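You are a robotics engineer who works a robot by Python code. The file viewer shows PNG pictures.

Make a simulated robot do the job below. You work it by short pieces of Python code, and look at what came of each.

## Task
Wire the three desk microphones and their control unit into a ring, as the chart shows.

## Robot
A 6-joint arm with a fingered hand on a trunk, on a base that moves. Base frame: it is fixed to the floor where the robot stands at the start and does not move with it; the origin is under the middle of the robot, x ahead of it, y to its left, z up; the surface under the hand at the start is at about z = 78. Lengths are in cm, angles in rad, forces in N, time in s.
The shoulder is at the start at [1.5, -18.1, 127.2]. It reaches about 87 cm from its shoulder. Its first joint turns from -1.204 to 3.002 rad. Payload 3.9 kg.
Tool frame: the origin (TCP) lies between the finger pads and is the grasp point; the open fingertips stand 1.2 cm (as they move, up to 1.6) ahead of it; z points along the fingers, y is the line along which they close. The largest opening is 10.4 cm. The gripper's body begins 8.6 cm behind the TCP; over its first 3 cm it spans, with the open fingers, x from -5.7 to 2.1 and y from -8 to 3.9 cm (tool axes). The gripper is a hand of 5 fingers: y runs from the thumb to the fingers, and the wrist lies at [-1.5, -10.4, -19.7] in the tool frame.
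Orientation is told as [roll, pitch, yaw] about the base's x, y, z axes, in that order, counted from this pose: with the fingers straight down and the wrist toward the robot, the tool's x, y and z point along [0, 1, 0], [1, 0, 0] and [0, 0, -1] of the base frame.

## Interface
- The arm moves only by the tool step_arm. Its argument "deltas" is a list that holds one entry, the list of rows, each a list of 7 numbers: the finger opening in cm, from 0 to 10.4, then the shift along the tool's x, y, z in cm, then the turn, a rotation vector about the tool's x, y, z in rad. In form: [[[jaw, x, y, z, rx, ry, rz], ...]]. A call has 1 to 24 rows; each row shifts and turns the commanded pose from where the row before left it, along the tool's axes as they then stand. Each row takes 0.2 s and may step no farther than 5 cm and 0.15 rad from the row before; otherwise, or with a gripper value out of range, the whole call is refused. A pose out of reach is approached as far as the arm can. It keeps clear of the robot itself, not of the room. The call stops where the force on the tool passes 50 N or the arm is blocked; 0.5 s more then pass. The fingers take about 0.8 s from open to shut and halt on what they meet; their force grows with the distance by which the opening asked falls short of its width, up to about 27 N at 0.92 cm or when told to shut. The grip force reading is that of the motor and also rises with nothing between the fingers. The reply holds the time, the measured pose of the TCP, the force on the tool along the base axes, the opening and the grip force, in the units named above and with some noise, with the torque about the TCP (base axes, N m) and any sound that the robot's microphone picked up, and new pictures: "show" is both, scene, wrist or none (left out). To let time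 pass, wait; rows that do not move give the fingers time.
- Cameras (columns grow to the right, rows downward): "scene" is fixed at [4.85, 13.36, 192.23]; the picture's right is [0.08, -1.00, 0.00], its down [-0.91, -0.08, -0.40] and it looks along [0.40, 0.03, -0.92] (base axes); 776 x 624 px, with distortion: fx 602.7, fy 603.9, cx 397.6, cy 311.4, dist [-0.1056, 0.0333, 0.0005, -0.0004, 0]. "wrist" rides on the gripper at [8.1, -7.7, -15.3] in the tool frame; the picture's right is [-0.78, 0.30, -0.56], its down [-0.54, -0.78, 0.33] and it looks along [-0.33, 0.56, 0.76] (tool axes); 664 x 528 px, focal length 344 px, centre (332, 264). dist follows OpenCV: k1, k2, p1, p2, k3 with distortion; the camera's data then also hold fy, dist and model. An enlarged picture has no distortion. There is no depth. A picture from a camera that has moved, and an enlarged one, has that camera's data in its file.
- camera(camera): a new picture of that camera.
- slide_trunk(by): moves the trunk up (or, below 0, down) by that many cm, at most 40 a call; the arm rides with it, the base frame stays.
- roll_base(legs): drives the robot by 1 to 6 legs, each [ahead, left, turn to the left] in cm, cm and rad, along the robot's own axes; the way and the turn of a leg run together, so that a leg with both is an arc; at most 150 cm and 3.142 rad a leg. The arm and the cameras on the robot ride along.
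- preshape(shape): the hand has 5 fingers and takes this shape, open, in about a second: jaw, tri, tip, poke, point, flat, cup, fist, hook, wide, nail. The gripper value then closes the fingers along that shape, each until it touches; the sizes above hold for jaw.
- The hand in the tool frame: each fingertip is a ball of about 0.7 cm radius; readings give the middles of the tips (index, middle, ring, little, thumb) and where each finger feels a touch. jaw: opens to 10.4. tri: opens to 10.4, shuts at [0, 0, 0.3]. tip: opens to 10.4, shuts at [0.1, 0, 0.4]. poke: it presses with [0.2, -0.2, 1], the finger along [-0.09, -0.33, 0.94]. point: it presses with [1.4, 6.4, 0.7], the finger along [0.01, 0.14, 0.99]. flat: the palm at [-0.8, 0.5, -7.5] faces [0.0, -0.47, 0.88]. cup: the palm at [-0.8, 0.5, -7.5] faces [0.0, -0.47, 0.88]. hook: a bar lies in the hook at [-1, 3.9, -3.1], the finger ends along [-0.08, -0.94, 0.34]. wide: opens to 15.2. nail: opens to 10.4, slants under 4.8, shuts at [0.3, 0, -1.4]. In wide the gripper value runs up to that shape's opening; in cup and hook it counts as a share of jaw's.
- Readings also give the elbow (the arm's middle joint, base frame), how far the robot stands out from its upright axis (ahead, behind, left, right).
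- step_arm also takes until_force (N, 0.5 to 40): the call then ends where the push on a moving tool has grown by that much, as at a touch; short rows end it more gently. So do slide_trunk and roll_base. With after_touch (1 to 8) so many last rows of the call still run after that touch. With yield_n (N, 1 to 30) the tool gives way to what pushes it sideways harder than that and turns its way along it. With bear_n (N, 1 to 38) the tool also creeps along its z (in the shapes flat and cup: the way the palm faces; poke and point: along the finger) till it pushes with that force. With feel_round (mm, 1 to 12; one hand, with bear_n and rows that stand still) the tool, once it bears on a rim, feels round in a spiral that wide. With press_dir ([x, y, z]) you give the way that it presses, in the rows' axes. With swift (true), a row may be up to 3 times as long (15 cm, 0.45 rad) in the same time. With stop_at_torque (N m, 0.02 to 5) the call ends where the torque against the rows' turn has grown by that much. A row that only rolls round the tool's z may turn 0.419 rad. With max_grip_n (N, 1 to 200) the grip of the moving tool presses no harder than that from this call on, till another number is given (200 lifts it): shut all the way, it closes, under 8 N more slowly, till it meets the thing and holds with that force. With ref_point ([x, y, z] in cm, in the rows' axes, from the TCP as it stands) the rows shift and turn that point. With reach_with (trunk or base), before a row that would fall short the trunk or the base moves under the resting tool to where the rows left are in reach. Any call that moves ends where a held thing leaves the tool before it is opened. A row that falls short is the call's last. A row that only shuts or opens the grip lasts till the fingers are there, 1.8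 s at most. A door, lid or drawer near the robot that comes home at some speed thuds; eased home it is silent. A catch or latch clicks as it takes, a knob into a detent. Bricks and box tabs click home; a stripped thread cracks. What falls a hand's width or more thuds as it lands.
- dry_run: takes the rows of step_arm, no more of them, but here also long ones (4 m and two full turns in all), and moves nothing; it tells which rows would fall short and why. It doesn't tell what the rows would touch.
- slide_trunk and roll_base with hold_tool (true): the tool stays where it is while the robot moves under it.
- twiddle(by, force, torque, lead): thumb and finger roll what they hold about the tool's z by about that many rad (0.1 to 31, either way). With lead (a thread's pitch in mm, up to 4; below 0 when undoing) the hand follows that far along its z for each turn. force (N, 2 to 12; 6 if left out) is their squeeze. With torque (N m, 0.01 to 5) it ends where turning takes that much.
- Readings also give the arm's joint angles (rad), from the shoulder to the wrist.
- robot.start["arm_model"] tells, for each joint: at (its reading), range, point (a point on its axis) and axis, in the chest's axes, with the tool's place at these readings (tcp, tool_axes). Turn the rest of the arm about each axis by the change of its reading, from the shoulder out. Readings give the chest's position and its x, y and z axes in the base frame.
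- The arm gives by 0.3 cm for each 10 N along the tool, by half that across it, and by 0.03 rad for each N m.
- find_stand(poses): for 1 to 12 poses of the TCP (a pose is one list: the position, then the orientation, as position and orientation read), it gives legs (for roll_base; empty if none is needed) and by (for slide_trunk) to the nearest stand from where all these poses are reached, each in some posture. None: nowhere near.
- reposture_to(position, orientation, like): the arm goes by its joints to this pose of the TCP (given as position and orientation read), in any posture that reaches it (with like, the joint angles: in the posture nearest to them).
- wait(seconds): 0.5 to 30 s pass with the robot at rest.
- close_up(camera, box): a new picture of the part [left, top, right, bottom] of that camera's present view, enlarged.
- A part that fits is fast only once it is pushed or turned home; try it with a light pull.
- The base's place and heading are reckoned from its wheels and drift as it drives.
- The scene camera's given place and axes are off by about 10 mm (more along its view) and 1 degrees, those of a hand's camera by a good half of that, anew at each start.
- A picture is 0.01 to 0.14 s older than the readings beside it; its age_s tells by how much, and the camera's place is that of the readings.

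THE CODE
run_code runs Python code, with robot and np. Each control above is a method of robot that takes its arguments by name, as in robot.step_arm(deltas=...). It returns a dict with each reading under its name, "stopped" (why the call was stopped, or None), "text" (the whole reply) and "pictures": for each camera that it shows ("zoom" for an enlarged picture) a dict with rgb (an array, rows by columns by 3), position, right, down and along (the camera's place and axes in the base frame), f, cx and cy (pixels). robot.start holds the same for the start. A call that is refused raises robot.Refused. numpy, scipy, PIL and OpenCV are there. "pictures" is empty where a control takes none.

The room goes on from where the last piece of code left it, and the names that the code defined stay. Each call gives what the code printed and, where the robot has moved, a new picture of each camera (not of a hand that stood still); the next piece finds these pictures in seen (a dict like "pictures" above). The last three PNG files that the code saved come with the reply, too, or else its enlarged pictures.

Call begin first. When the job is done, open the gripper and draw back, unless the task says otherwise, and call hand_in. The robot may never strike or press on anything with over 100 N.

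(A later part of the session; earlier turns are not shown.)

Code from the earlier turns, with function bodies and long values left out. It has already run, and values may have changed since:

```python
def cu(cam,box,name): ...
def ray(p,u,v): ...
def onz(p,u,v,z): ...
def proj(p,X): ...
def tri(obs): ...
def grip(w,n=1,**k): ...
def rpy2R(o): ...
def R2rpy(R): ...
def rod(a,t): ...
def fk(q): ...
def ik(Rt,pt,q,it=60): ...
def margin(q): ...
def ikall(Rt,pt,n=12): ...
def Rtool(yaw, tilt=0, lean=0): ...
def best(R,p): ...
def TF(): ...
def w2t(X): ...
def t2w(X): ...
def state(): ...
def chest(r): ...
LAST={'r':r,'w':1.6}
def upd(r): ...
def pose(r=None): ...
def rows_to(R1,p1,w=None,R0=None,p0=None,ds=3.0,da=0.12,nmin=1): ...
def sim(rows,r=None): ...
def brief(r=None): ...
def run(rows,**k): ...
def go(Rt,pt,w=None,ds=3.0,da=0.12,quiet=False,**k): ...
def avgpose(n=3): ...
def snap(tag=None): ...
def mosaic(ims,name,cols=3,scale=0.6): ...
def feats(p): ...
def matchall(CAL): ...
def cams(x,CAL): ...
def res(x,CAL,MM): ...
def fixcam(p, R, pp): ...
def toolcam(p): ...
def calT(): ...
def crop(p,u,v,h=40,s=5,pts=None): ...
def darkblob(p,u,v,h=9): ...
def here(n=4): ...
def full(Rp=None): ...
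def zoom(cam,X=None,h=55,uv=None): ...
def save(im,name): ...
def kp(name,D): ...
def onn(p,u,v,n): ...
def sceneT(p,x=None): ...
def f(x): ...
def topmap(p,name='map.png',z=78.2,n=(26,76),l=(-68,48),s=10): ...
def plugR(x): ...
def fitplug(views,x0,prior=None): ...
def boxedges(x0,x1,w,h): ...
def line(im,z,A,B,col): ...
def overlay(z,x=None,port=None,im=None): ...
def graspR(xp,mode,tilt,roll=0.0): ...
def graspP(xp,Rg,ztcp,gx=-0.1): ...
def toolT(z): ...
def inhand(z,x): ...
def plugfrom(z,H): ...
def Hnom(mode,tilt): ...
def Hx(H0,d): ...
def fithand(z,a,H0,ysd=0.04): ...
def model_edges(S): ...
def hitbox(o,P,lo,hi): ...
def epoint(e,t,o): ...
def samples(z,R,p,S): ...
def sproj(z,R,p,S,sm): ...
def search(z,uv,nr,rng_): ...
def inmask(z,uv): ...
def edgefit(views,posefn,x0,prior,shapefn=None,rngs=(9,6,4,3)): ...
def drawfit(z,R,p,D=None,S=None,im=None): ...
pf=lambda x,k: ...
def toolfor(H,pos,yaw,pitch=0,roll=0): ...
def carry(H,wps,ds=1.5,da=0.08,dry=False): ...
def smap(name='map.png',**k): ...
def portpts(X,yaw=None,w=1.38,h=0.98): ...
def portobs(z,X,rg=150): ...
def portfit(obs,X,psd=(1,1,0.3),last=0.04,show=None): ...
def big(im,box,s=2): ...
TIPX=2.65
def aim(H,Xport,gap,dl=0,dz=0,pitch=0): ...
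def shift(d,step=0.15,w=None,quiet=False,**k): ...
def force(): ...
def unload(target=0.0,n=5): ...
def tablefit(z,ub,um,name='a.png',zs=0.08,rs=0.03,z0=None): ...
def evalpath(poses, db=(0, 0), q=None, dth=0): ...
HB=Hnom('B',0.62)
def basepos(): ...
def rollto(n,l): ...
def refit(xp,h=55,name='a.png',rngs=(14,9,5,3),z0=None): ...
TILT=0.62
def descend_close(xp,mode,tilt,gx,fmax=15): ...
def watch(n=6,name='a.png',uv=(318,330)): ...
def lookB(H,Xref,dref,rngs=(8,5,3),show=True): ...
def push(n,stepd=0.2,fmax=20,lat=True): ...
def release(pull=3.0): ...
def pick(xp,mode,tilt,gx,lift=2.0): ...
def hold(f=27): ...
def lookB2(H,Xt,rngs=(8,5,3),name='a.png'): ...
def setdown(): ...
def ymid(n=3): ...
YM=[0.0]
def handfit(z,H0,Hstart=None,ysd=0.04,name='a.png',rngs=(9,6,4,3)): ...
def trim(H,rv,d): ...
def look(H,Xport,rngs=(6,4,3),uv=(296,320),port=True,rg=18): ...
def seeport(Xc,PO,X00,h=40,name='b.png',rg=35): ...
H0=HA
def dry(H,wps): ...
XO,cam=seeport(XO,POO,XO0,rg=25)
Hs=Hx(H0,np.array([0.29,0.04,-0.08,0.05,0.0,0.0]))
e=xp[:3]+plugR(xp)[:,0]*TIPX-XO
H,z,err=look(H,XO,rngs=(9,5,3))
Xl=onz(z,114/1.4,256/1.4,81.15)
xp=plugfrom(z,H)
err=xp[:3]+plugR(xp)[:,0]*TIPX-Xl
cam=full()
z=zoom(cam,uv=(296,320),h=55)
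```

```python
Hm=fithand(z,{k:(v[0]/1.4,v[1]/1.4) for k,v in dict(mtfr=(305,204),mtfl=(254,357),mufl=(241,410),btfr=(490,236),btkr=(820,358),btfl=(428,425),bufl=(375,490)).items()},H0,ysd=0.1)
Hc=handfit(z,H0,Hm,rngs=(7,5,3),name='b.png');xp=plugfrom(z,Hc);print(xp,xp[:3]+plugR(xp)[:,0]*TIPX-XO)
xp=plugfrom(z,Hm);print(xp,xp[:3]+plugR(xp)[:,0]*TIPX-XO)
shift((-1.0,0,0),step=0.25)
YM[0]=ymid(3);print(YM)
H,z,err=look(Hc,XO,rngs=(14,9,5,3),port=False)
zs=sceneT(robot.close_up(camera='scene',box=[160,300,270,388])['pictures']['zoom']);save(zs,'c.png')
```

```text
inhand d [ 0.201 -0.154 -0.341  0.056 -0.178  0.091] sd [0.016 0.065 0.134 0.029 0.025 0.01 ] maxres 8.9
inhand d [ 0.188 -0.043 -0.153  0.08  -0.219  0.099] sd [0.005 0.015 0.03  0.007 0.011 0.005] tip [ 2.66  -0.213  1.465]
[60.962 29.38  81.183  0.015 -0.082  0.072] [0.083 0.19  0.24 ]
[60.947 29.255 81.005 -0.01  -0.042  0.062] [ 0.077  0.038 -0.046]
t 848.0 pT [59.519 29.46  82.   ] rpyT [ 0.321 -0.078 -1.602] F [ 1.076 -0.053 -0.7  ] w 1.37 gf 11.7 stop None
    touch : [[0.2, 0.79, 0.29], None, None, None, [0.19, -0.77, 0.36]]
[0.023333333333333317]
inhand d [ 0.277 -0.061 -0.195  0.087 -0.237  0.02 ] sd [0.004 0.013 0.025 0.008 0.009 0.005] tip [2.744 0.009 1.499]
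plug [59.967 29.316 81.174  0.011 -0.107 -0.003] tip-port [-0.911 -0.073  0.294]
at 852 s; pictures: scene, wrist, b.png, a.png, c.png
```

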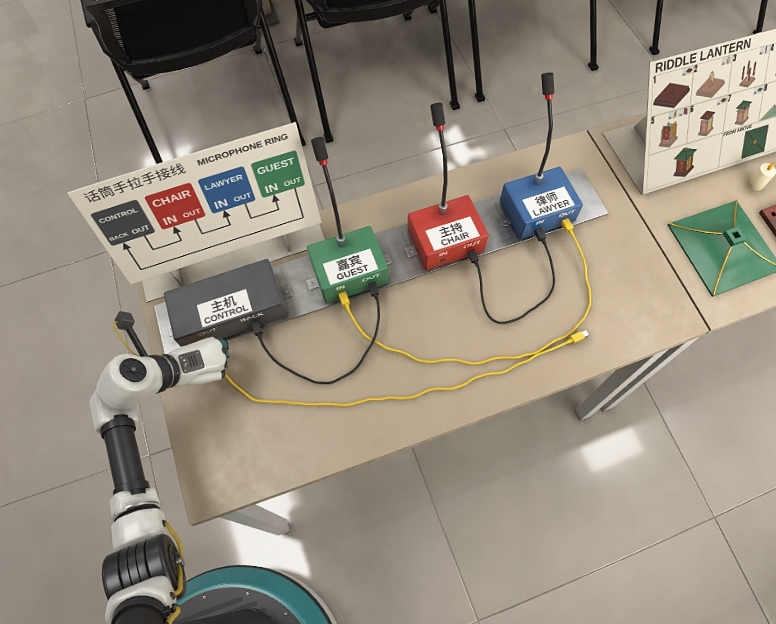

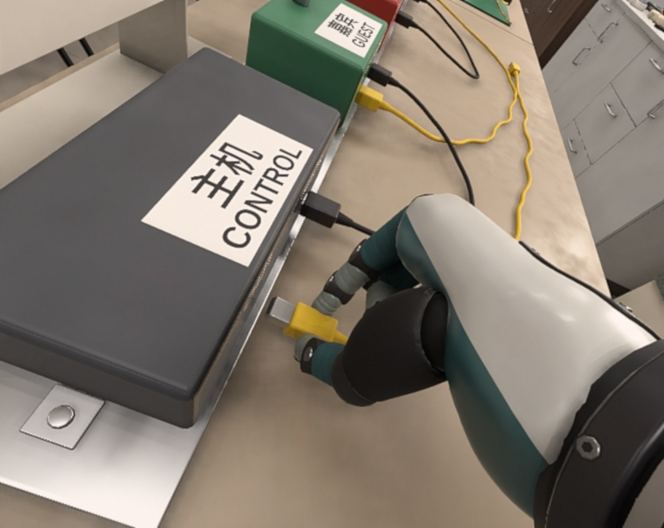

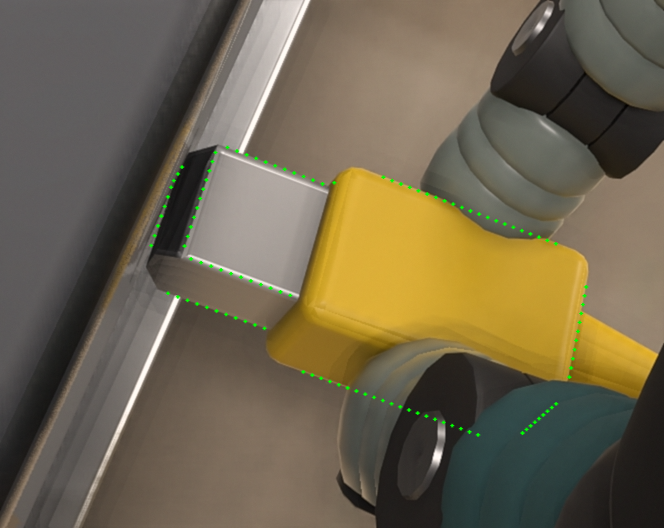

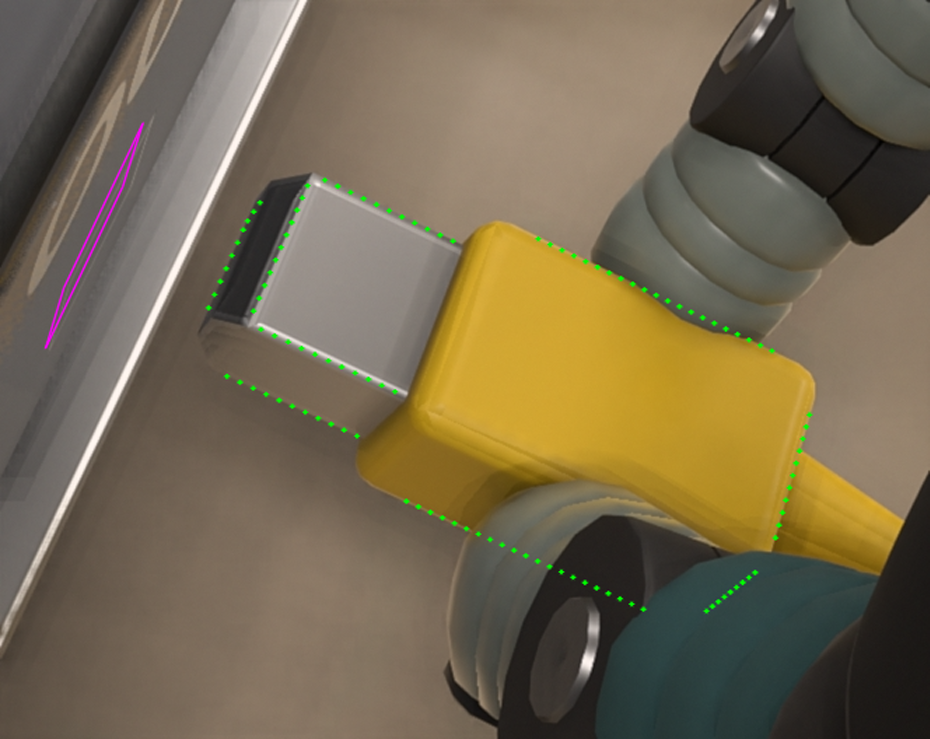

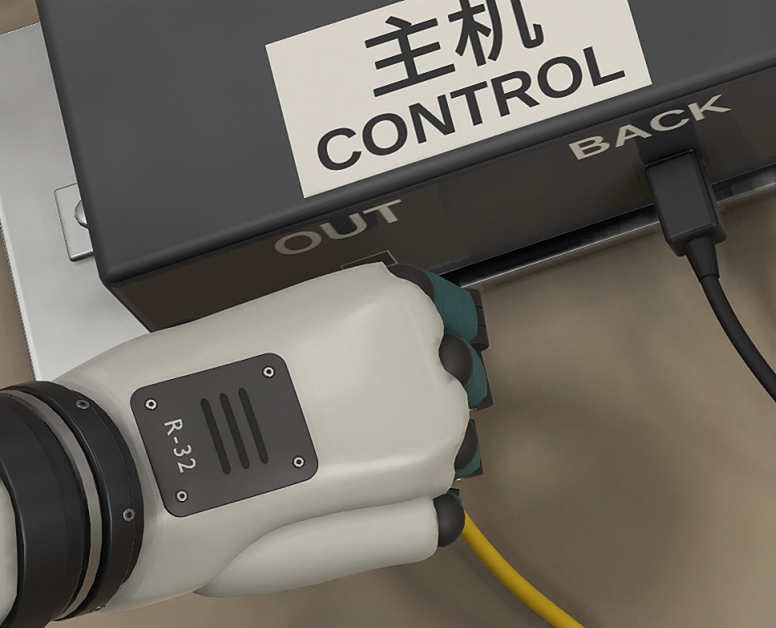

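```python
print(XO)
H=look(H,XO,port=False)
print(H)
```

```text
[63.513 29.381 81.161]
inhand d [ 0.277 -0.06  -0.191  0.085 -0.239  0.021] sd [0.004 0.013 0.025 0.008 0.01  0.005] tip [2.747 0.007 1.491]
plug [59.968 29.317 81.178  0.009 -0.108 -0.003] tip-port [-0.91  -0.071  0.303]
((array([[ 0.978, -0.001,  0.21 ],
       [-0.02 , -0.996,  0.09 ],
       [ 0.209, -0.092, -0.974]]), array([0.156, 0.06 , 0.936])), {'position': array([62.329, 38.501, 98.668]), 'right': array([-0.914, -0.246,  0.321]), 'down': array([-0.391,  0.744, -0.541]), 'along': array([-0.106, -0.62 , -0.777]), 'f': 2064.8, 'cx': 548.0, 'cy': -72.0, 'age_s': 0.084, 'rgb': array([[[ 93,  90,  90],
        [ 93,  91,  92],
        [ 91,  90,  91],
        ...,
        [ 72,  74,  68],
        [ 44,  45,  41],
        [ 33,  35,  31]],

       [[ 93,  90,  90],
        [ 91,  90,  90],
        [ 92,  91,  91],
        ...,
        [ 97,  99,  93],
        [ 77,  79,  74],
        [ 58,  59,  55]],

       [[ 92,  89,  89],
        [ 92,  90,  90],
        [ 93,  91,  91],
        ...,
        [103, 105, 100],
        [ 97,  99,  94],
        [ 95,  96,  91]],

       ...,

       [[ 88,  77,  65],
        [ 88,  76,  65],
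        [ 88,  76,  65],
        ...,
        [ 25,  23,  20],
        [ 25,  22,  20],
        [ 26,  22,  20]],

       [[ 85,  75,  63],
        [ 85,  74,  63],
        [ 86,  74,  63],
        ...,
        [ 25,  22,  19],
        [ 25,  22,  20],
        [ 25,  22,  20]],

       [[ 84,  74,  62],
        [ 85,  74,  63],
        [ 86,  74,  64],
        ...,
        [ 26,  23,  20],
        [ 25,  22,  20],
        [ 25,  21,  20]]], shape=(528, 664, 3), dtype=uint8), 'R': array([[ 0.865,  0.387,  0.319],
       [ 0.391, -0.919,  0.054],
       [ 0.315,  0.078, -0.946]]), 'p': array([41.83, 51.59, 82.01])}, array([-0.91 , -0.071,  0.303]))
at 854 s; pictures: scene, wrist, a.png
```

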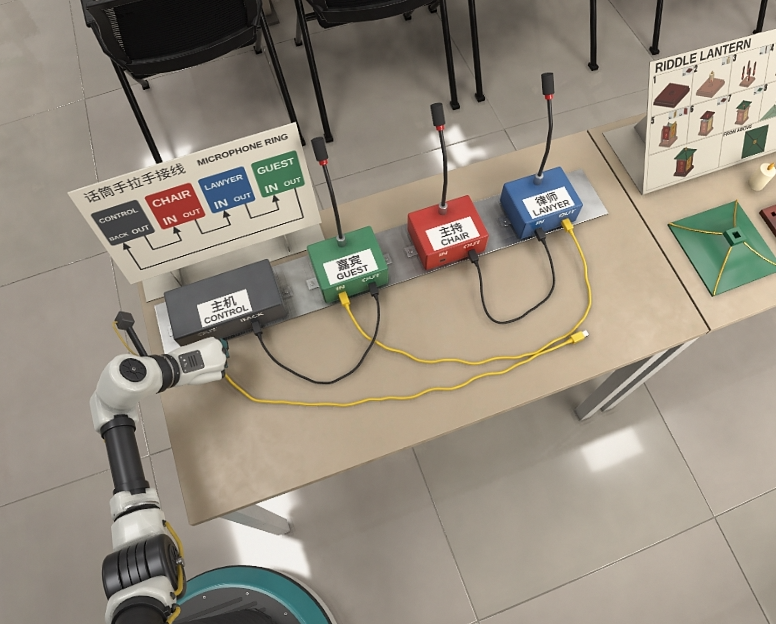

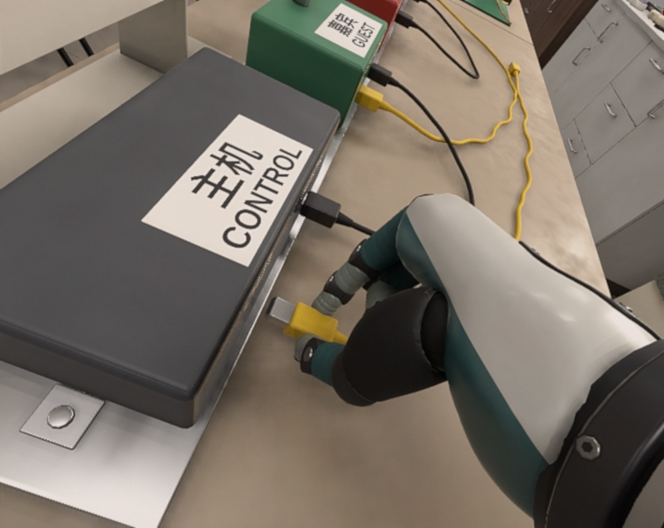

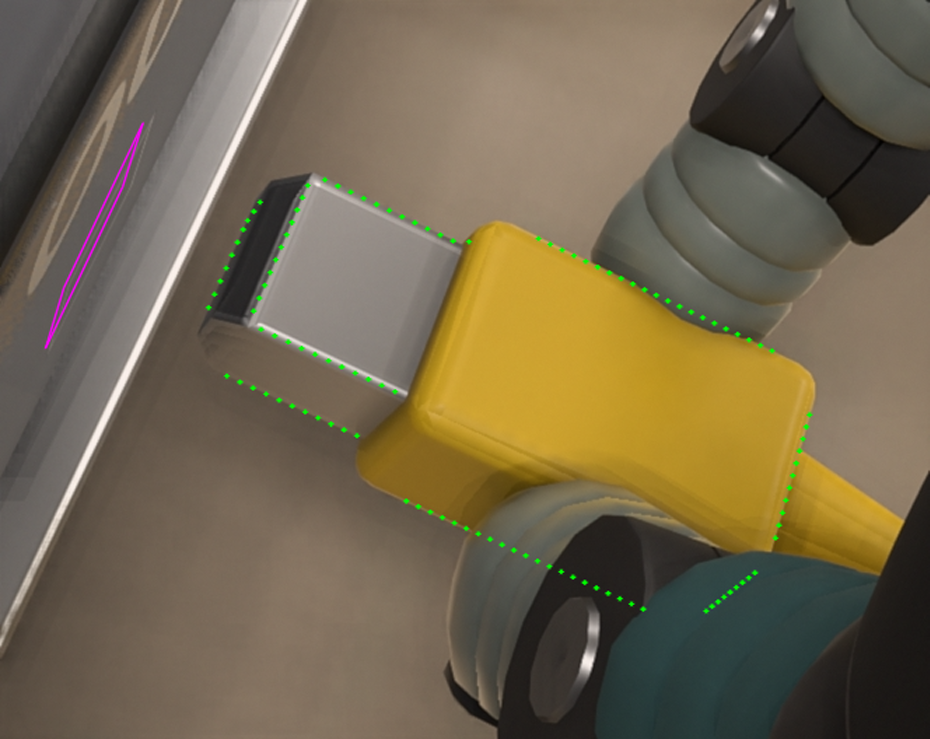

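```python
H=H[0]
trim(H,(0,0.05,0),(0.3,0.07,-0.3))
H,zz,e=look(H,XO,port=False)
```

```text
t 854.8 pT [59.746 29.499 81.85 ] rpyT [ 0.275 -0.083 -1.599] F [ 1.083 -0.277 -0.2  ] w 1.33 gf 11.4 stop None
    touch : [[0.09, 0.83, 0.32], None, None, None, [0.08, -0.81, 0.38]]
inhand d [ 0.252 -0.038 -0.184  0.111 -0.238  0.056] sd [0.004 0.014 0.027 0.008 0.009 0.005] tip [ 2.723 -0.105  1.474]
plug [60.289 29.444 80.879  0.039 -0.061  0.032] tip-port [-0.58   0.147 -0.122]
at 857 s; pictures: scene, wrist, a.png
```

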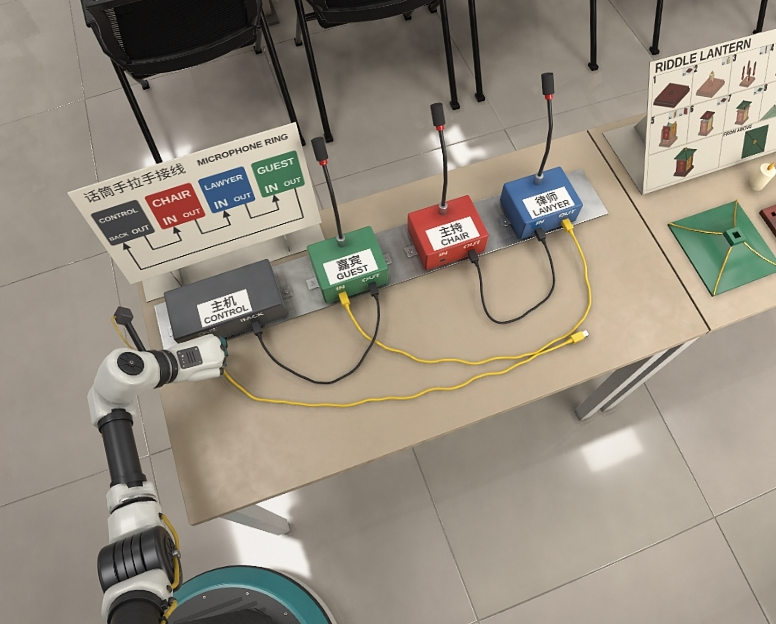

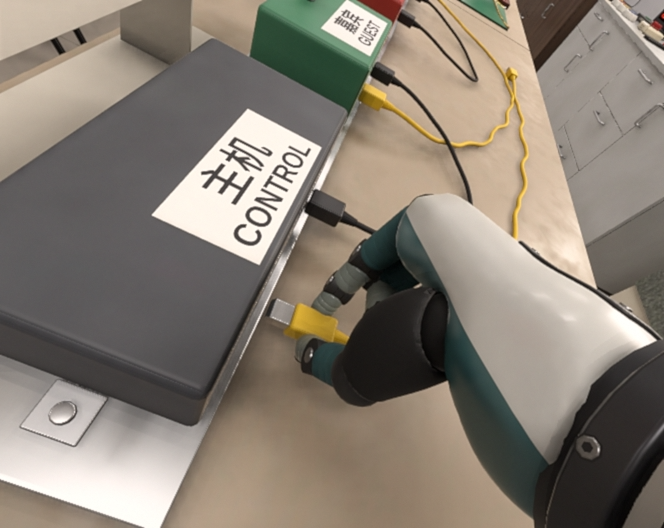

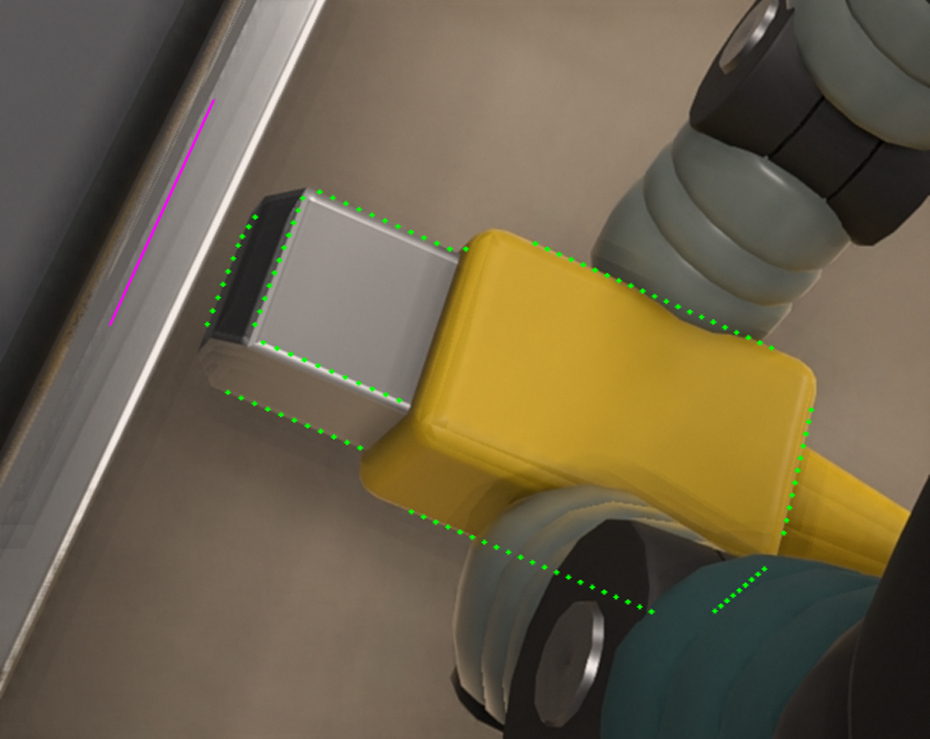

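```python
H,zz,e1=look(H,XO,port=False)
e=(e+e1)/2
shift((0.2,-e[1],-e[2]))
H,zz,e=look(H,XO,port=False)
print(force())
```

```text
inhand d [ 0.252 -0.035 -0.181  0.117 -0.238  0.056] sd [0.004 0.014 0.027 0.008 0.009 0.004] tip [ 2.725 -0.108  1.471]
plug [60.286 29.443 80.883  0.045 -0.062  0.031] tip-port [-0.583  0.145 -0.115]
t 859.6 pT [60.051 29.491 81.87 ] rpyT [ 0.276 -0.079 -1.597] F [-0.307 -0.189  0.1  ] w 1.35 gf 11.8 stop None
    touch : [[0.03, 0.78, 0.36], None, None, None, [0.07, -0.8, 0.31]]
inhand d [ 0.257 -0.022 -0.152  0.11  -0.251  0.059] sd [0.004 0.014 0.029 0.008 0.01  0.005] tip [ 2.749 -0.129  1.414]
plug [60.436 29.381 81.06   0.037 -0.072  0.034] tip-port [-0.435  0.091  0.091]
[-0.227  0.104 -0.22 ]
at 862 s; pictures: scene, wrist, a.png
```

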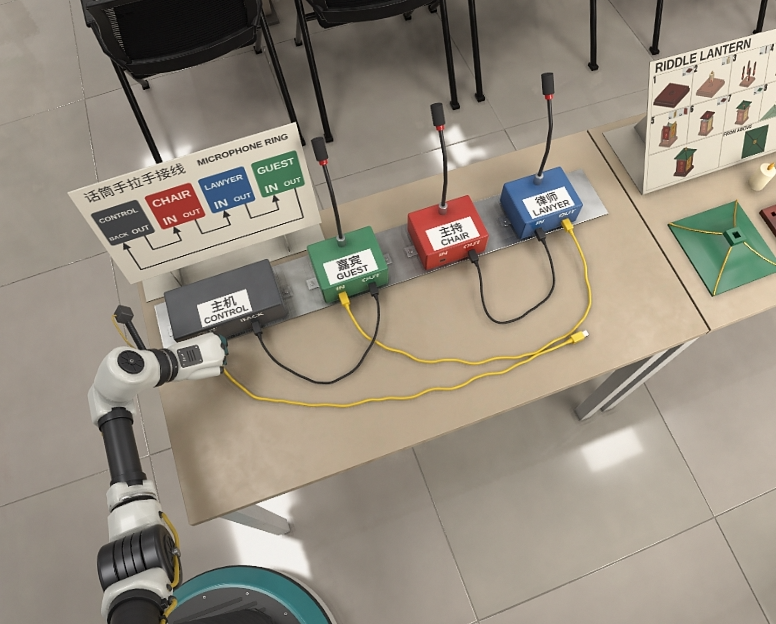

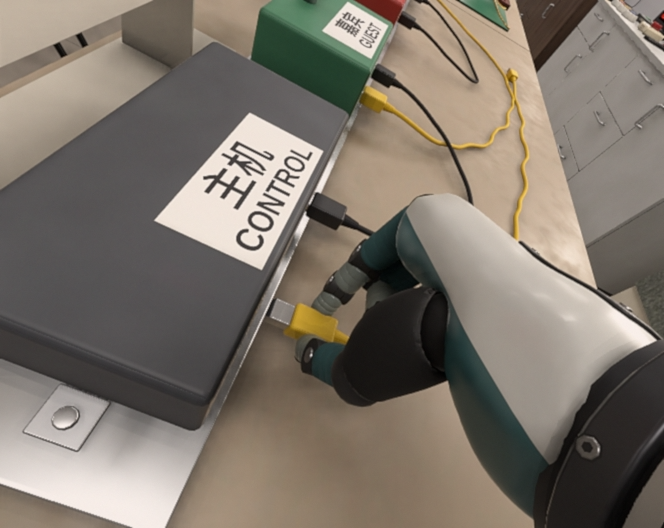

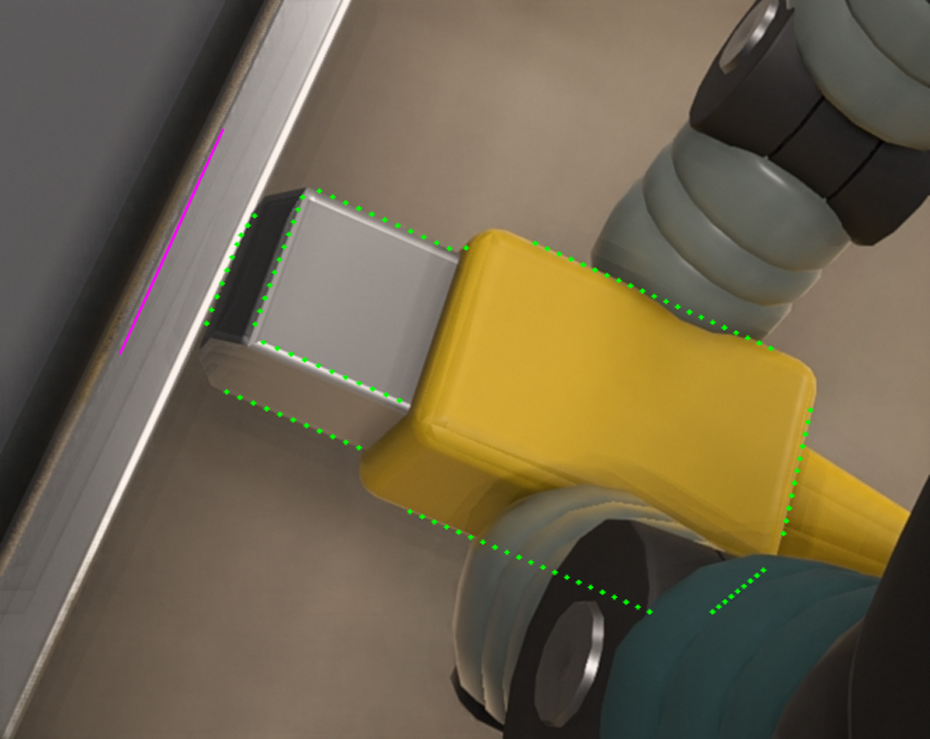

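```python
r=shift((0.85,-0.06,-0.05),step=0.1,until_force=4)
print(r.get('heard'),force())
H,zz,e=look(H,XO,port=False)
```

```text
t 864.8 pT [60.814 29.284 81.85 ] rpyT [ 0.273 -0.082 -1.599] F [-2.924 -0.859 -0.7  ] w 1.23 gf 25.1 stop None
    touch : [[0.05, 0.84, 0.32], None, None, None, [0.06, -0.8, 0.35]]
None [-2.194 -0.49  -0.67 ]
inhand d [ 0.198 -0.038 -0.114  0.14  -0.112  0.04 ] sd [0.008 0.015 0.029 0.009 0.023 0.009] tip [ 2.617 -0.067  1.71 ]
plug [61.176 29.184 81.096  0.064  0.068  0.006] tip-port [ 0.308 -0.182 -0.245]
at 868 s; pictures: scene, wrist, a.png
```

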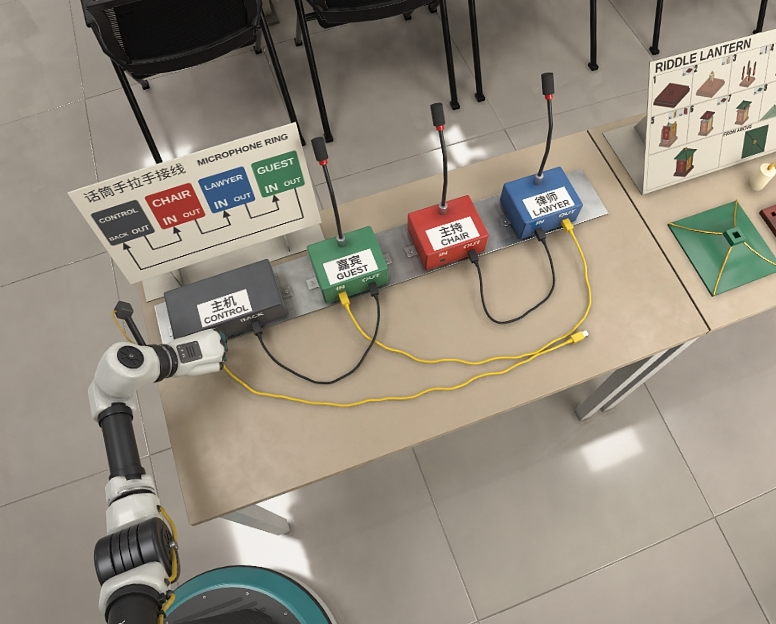

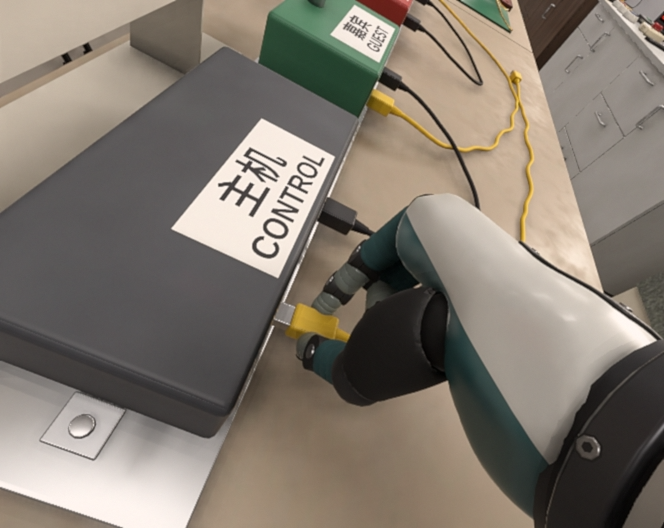

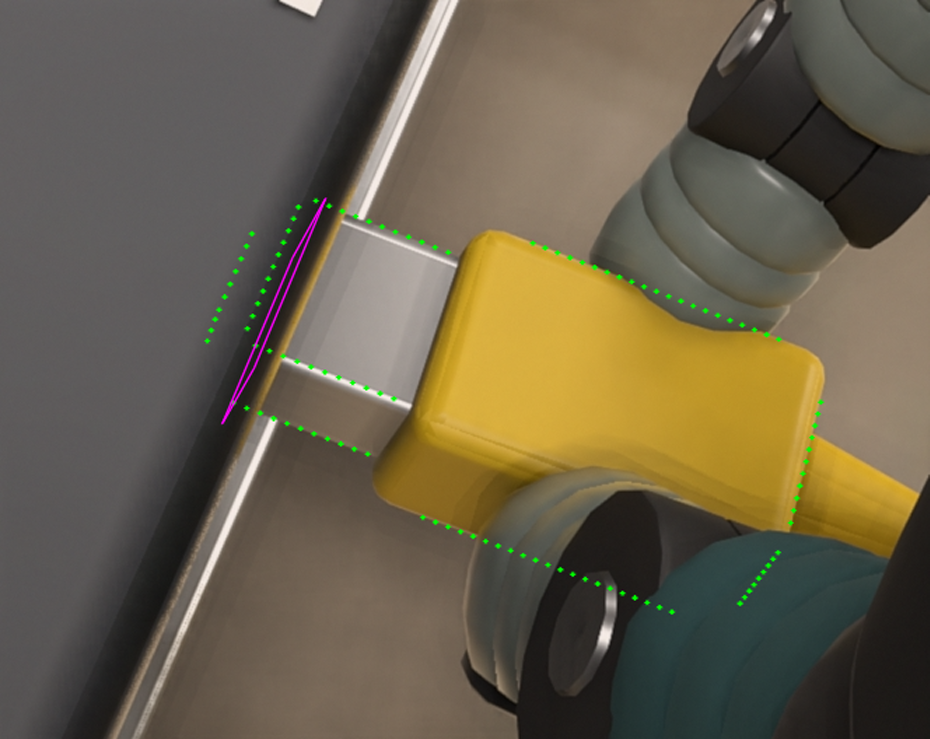

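```python
hold(26)
res=push(4,fmax=12);print(res)
H,zz,e=look(H,XO,port=False)
```

```text
t 868.1 pT [60.84  29.294 81.86 ] rpyT [ 0.273 -0.082 -1.598] F [-2.656 -0.201 -0.84 ] w 1.08 gf 26.2 stop None
    touch : [[0.1, 0.79, 0.32], None, None, None, [0.09, -0.73, 0.29]]
[0.13, 1.25, 0.38] [-0.04, -1.21, 0.22]
  p [60.98 29.37 81.75] F [-4.3 -0.6 -0.5] gf 26.1 w 1.08 [0.13, 1.25, 0.38] [-0.04, -1.21, 0.22] [0, 4] None 
  p [61.15 29.37 81.84] F [-3.4 -0.6 -0.6] gf 26.0 w 1.08 [0.13, 1.25, 0.38] [-0.04, -1.21, 0.22] [0, 4] None 
  p [61.23 29.39 81.83] F [-6.8 -0.6  0.4] gf 26.0 w 1.05 [0.13, 1.25, 0.38] [-0.04, -1.21, 0.22] [0, 4] None 
  p [61.28 29.39 81.81] F [-8.1 -0.3  0.8] gf 25.8 w 1.05 [0.13, 1.25, 0.38] [-0.04, -1.21, 0.22] [0, 4] None 
None
inhand d [ 0.164 -0.016 -0.046  0.084 -0.187  0.065] sd [0.007 0.024 0.05  0.015 0.03  0.013] tip [ 2.67  -0.154  1.444]
plug [61.593 29.307 81.116  0.014 -0.003  0.034] tip-port [ 0.729  0.017 -0.038]
at 877 s; pictures: scene, wrist, a.png
```

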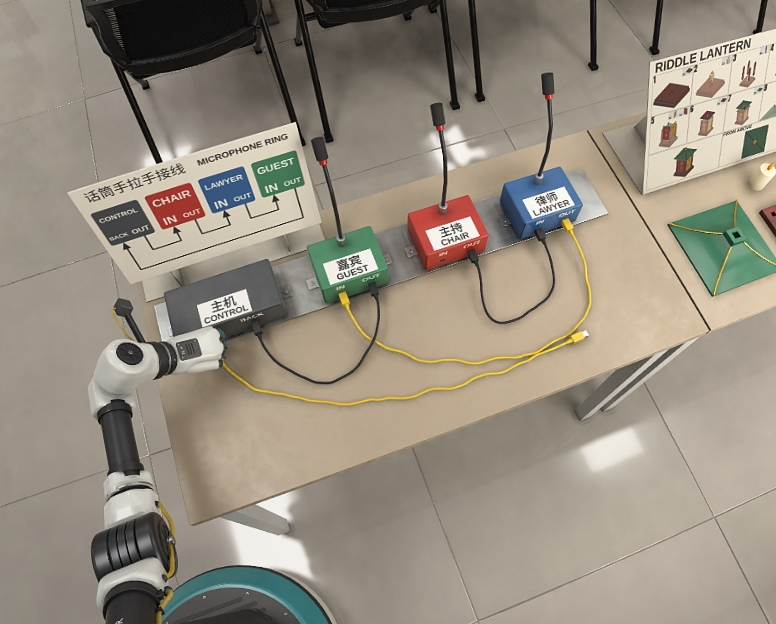

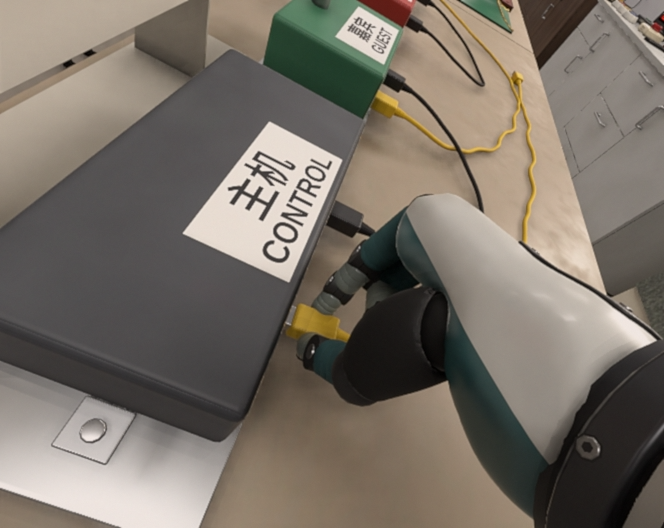

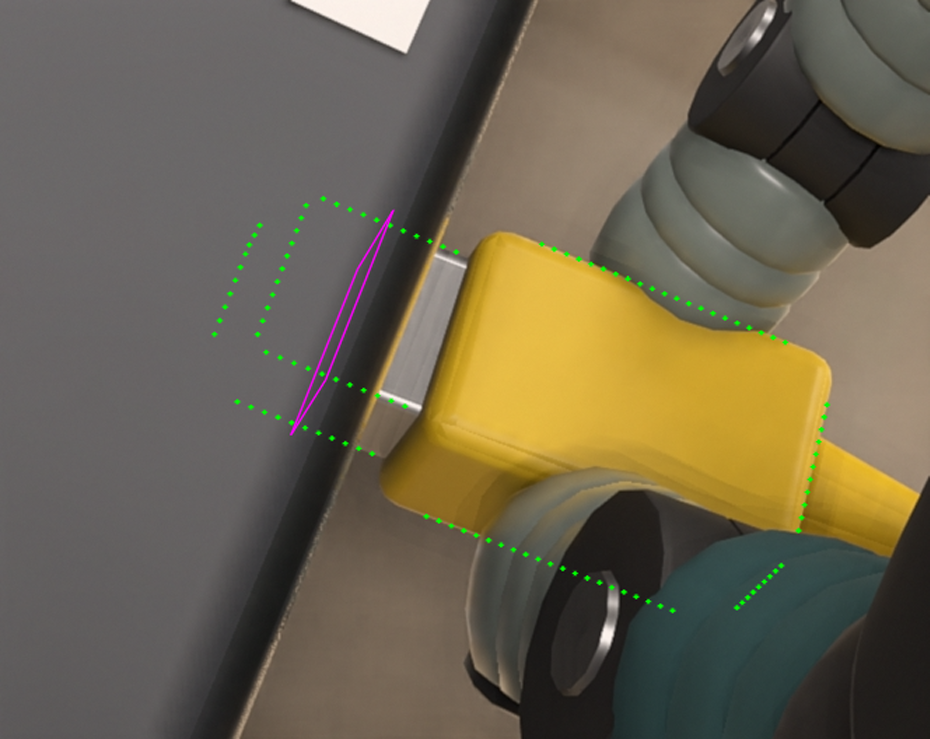

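```python
res=push(8,fmax=18);print(res)
cam=full();save(big(zoom(cam,uv=(296,320),h=55)['rgb'],(0,0,664,528),1.4),'a.png')
```

```text
p [61.42 29.39 81.82] F [-10.    0.2   0.6] gf 25.9 w 1.05 [0.13, 1.25, 0.38] [-0.04, -1.21, 0.22] [0, 4] None 
  p [61.58 29.32 81.77] F [-13.3   0.1   0.9] gf 26.1 w 1.05 [0.13, 1.25, 0.38] [-0.04, -1.21, 0.22] [0, 4] None 
  p [61.83 29.28 81.7 ] F [-14.1   0.1   1.6] gf 26.3 w 1.07 [0.13, 1.25, 0.38] [0.17, -1.28, 0.26] [0, 4] snap 
snap
at 884 s; pictures: scene, wrist, a.png
```

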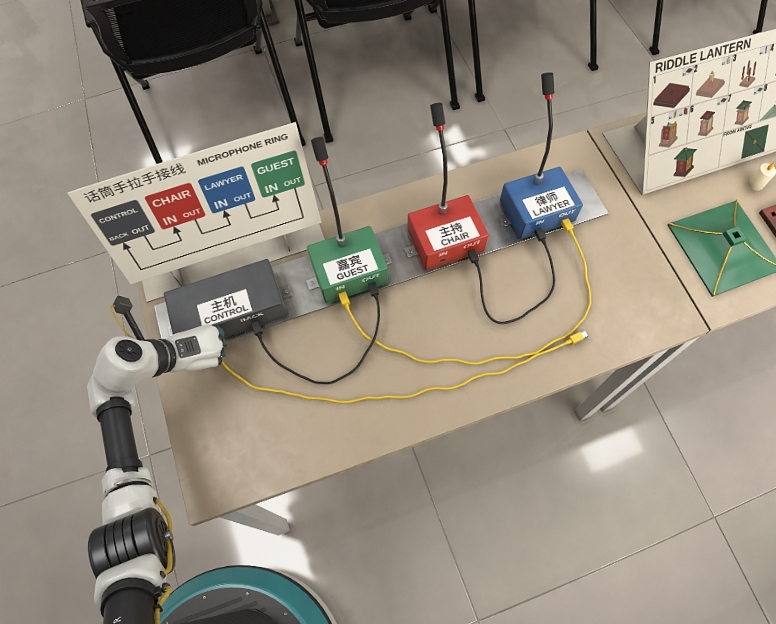

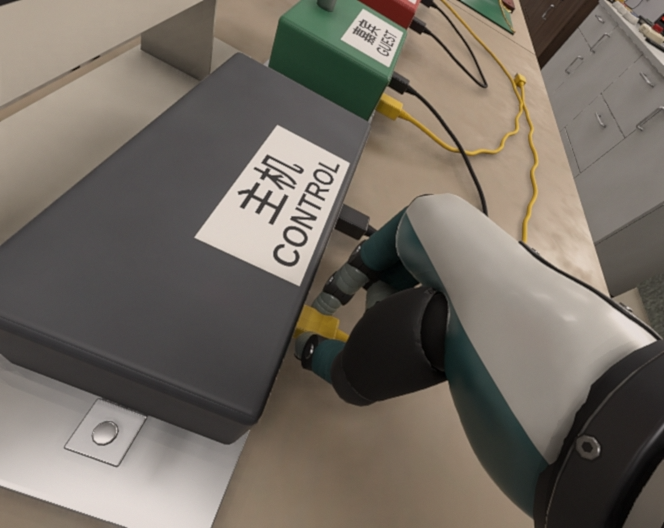

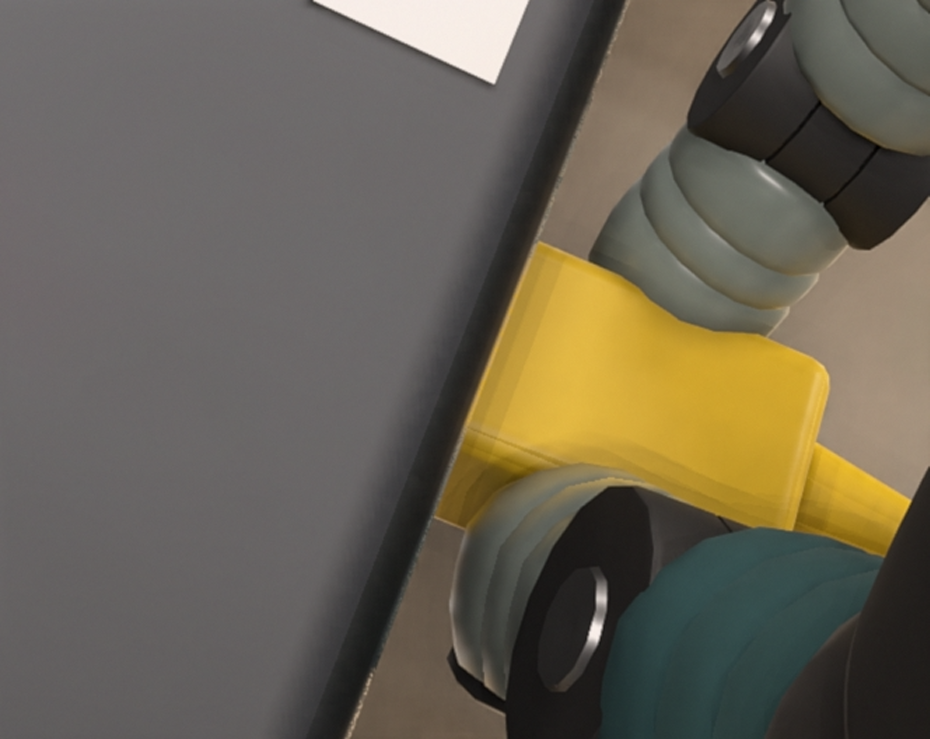

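```python
release()
cam=full();save(big(zoom(cam,np.array(XO)-[1,0,0],60)['rgb'],(0,0,664,528),1.4),'a.png')
```

```text
F [-9.5  0.9  0.9]
  F [-3.6  0.8 -0.8]
  F [-0.8 -0.5 -0.4]
  F [ 2.  -0.3 -0.4]
pull test: moved [-0.23  0.1   0.11]
  F [ 3.4 -0.1 -0. ]
  F [2.1 0.5 0.3]
  F [ 3.3 -0.8 -0.7]
t 895.3 pT [61.821 29.417 81.83 ] rpyT [ 0.277 -0.082 -1.597] F [0.473 0.025 0.12 ] w 2.74 gf 0.0 stop None
t 898.0 pT [56.535 29.454 88.71 ] rpyT [ 0.279 -0.078 -1.596] F [-1.034  0.144 -0.1  ] w 2.74 gf 0.1 stop None
at 900 s; pictures: scene, wrist, a.png
```

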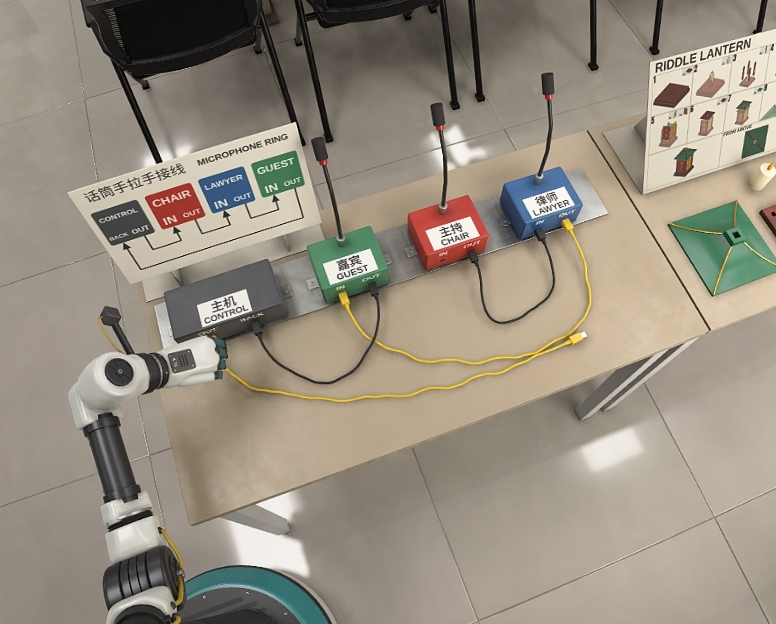

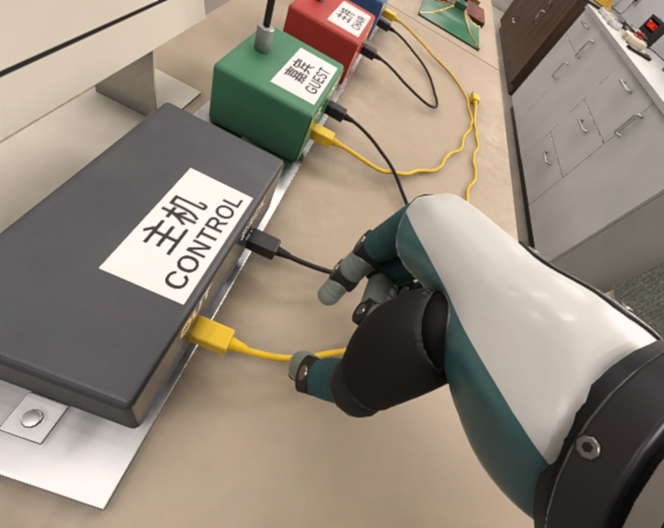

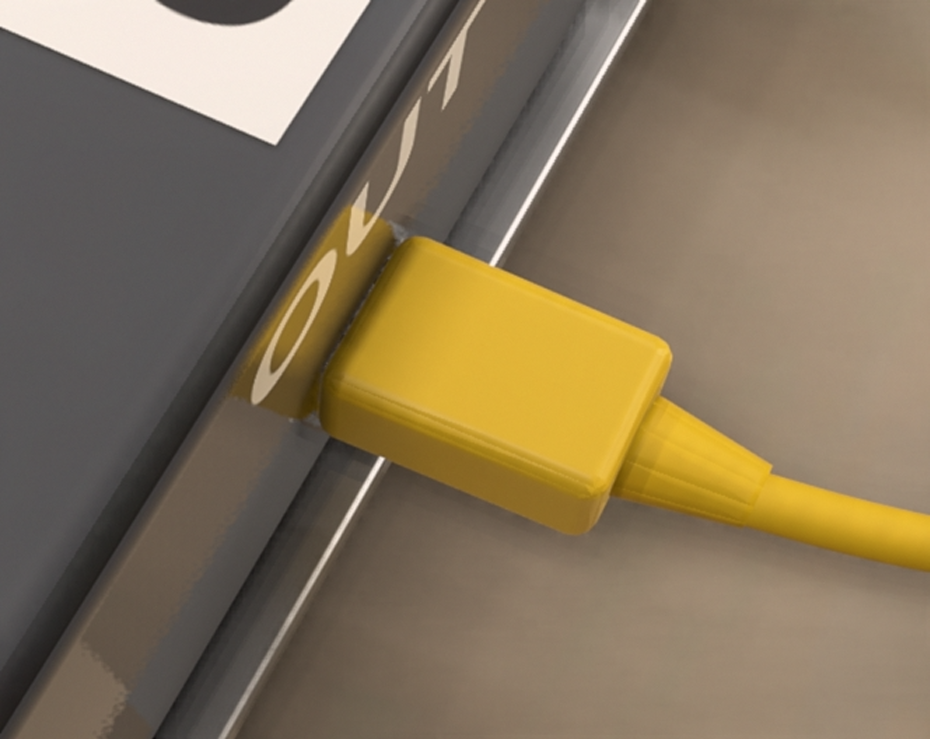

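```python
print(basepos())
R,p=pose();Rt=TF().T@R
go(Rt,(52,27,98))
print(LAST['r']['text'])
```

```text
(array([ 0.023, 59.541]), -0.0040000000000000036)
t 901.2 pT [52.064 26.829 97.91 ] rpyT [ 0.278 -0.081 -1.597] F [ 0.091 -0.042 -0.1  ] w 2.74 gf 0.1 stop None
clock: 901.2
position: [36.14, 46.09, 97.91]
orientation: [0.278, -0.081, -1.167]
contact_force: [0.1, 0.0, -0.1]
wrist_torque: [-0.02, -0.03, -0.02]
gripper_width: 2.74
gripper_force: 0.1
shape: tip
fingertips: [[-0.04, 2.24, 0.43], [-0.97, -0.39, -4.65], [-2.51, -0.68, -5.58], [-3.68, -0.78, -6.15], [-0.02, -2.36, 0.35]]
joint angles: [0.513, -0.072, 0.0, 1.6, -0.817, -1.749, 1.4]
elbow: [-0.12, 47.92, 99.55]
joints allow a turn about the tool's z of: [0.349, -3.316]
trunk travel left (down, up): [-37.5, 8.2]
robot x, y, heading: [-24.8, 54.13, 0.426]
stands out: [53.2, 31.5, 28.4, 36.9]
chest position: [-26.92, 53.22, 127.13]
chest axes: [[0.9122, 0.4093, -0.0202], [-0.4094, 0.9124, 0.002], [0.0192, 0.0064, 0.9998]]
at 901 s; pictures: scene, wrist
```

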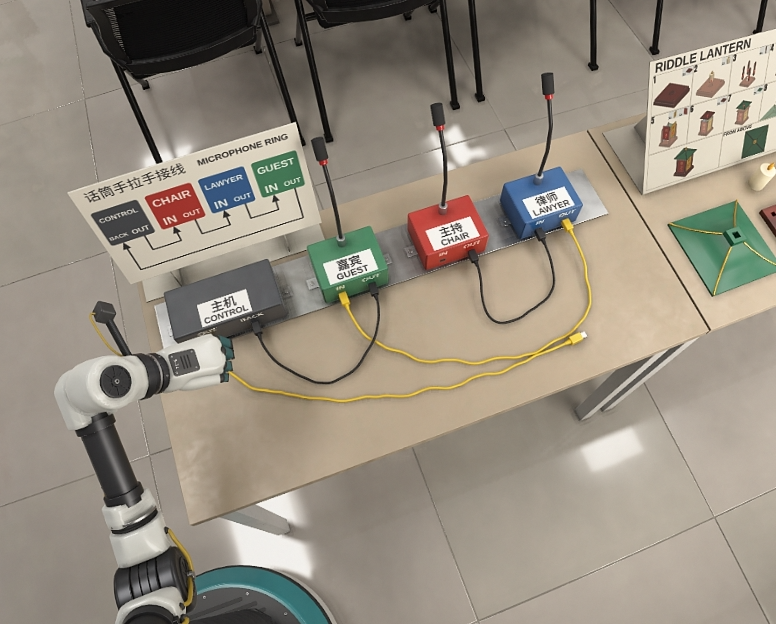

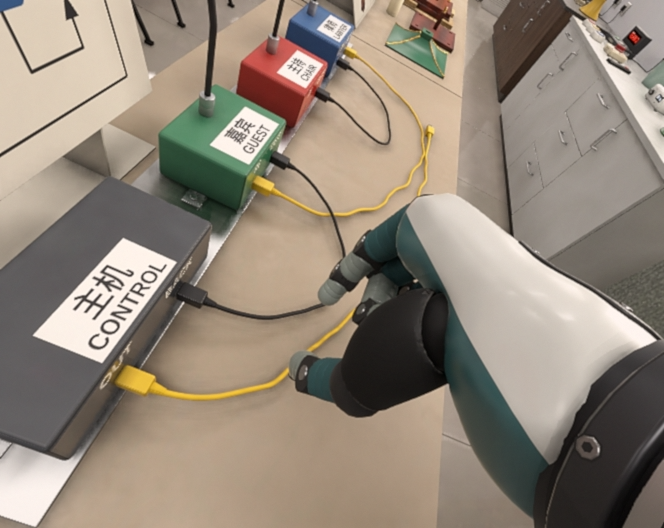

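```python
XCI=np.array([62.9,-19.45,81.13])
xp0=np.array([38.5,-38,78.5,0,0,-1.5])
poses=[(Rtool(-0.8,0),np.array([50,-30,97.])),(Rtool(0.2,-0.45),np.array([39.5,-40.5,85.])),(graspR(xp0,'B',TILT),np.array([38.5,-38,79.]))]
for wp in [(40,-34,83,-1.3),(46,-22,85,-0.7),(55,-15,83,0),(60.5,-19.4,81.1,0)]:
    poses.append(toolfor(HB,wp[:3],wp[3]))
for bl in (0,4,8,12,16):
    for bn in (0,-4):
        print(bl,bn,evalpath(poses,(bn,bl-59.54)))
smap()
```

```text
0 0 ([0.27, 0.31, 0.49, 0.5, 0.36, 0.38, 0.48], array([ 0.5 ,  0.16,  0.  ,  1.28,  0.86, -1.27, -1.88]))
0 -4 ([0.27, 0.37, 0.57, 0.51, 0.37, 0.38, 0.47], array([ 0.67,  0.14,  0.  ,  1.01,  0.86, -1.21, -1.97]))
4 0 ([0.27, 0.31, 0.55, 0.52, 0.45, 0.47, 0.6], array([ 0.52,  0.24,  0.  ,  1.23,  0.95, -1.27, -1.93]))
4 -4 ([0.27, 0.38, 0.66, 0.63, 0.53, 0.54, 0.57], array([ 0.71,  0.21,  0.  ,  0.93,  0.94, -1.22, -2.04]))
8 0 ([0.27, 0.33, 0.63, 0.56, 0.47, 0.5, 0.69], array([ 0.56,  0.32,  0.  ,  1.14,  1.04, -1.28, -1.99]))
8 -4 ([0.27, 0.4, 0.73, 0.67, 0.6, 0.62, 0.66], array([ 0.77,  0.28,  0.  ,  0.81,  1.01, -1.23, -2.13]))
12 0 ([0.27, 0.38, 0.71, 0.62, 0.51, 0.54, 0.7], array([ 0.61,  0.39,  0.  ,  1.03,  1.11, -1.29, -2.08]))
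12 -4 ([0.27, 0.44, 0.81, 0.72, 0.64, 0.66, 0.51], array([ 0.9 ,  0.34,  0.  ,  0.55,  1.07, -1.22, -2.29]))
16 0 ([0.27, 0.45, 0.79, 0.69, 0.57, 0.59, 0.7], array([ 0.7 ,  0.44,  0.  ,  0.85,  1.17, -1.3 , -2.19]))
16 -4 ([0.27, 0.5, 0.92, 0.79, 0.69, 0.69, -1.0], array([ 1.17,  0.38,  0.  ,  0.03,  1.09, -1.16, -2.58]))
at 901 s; pictures: map.png
```

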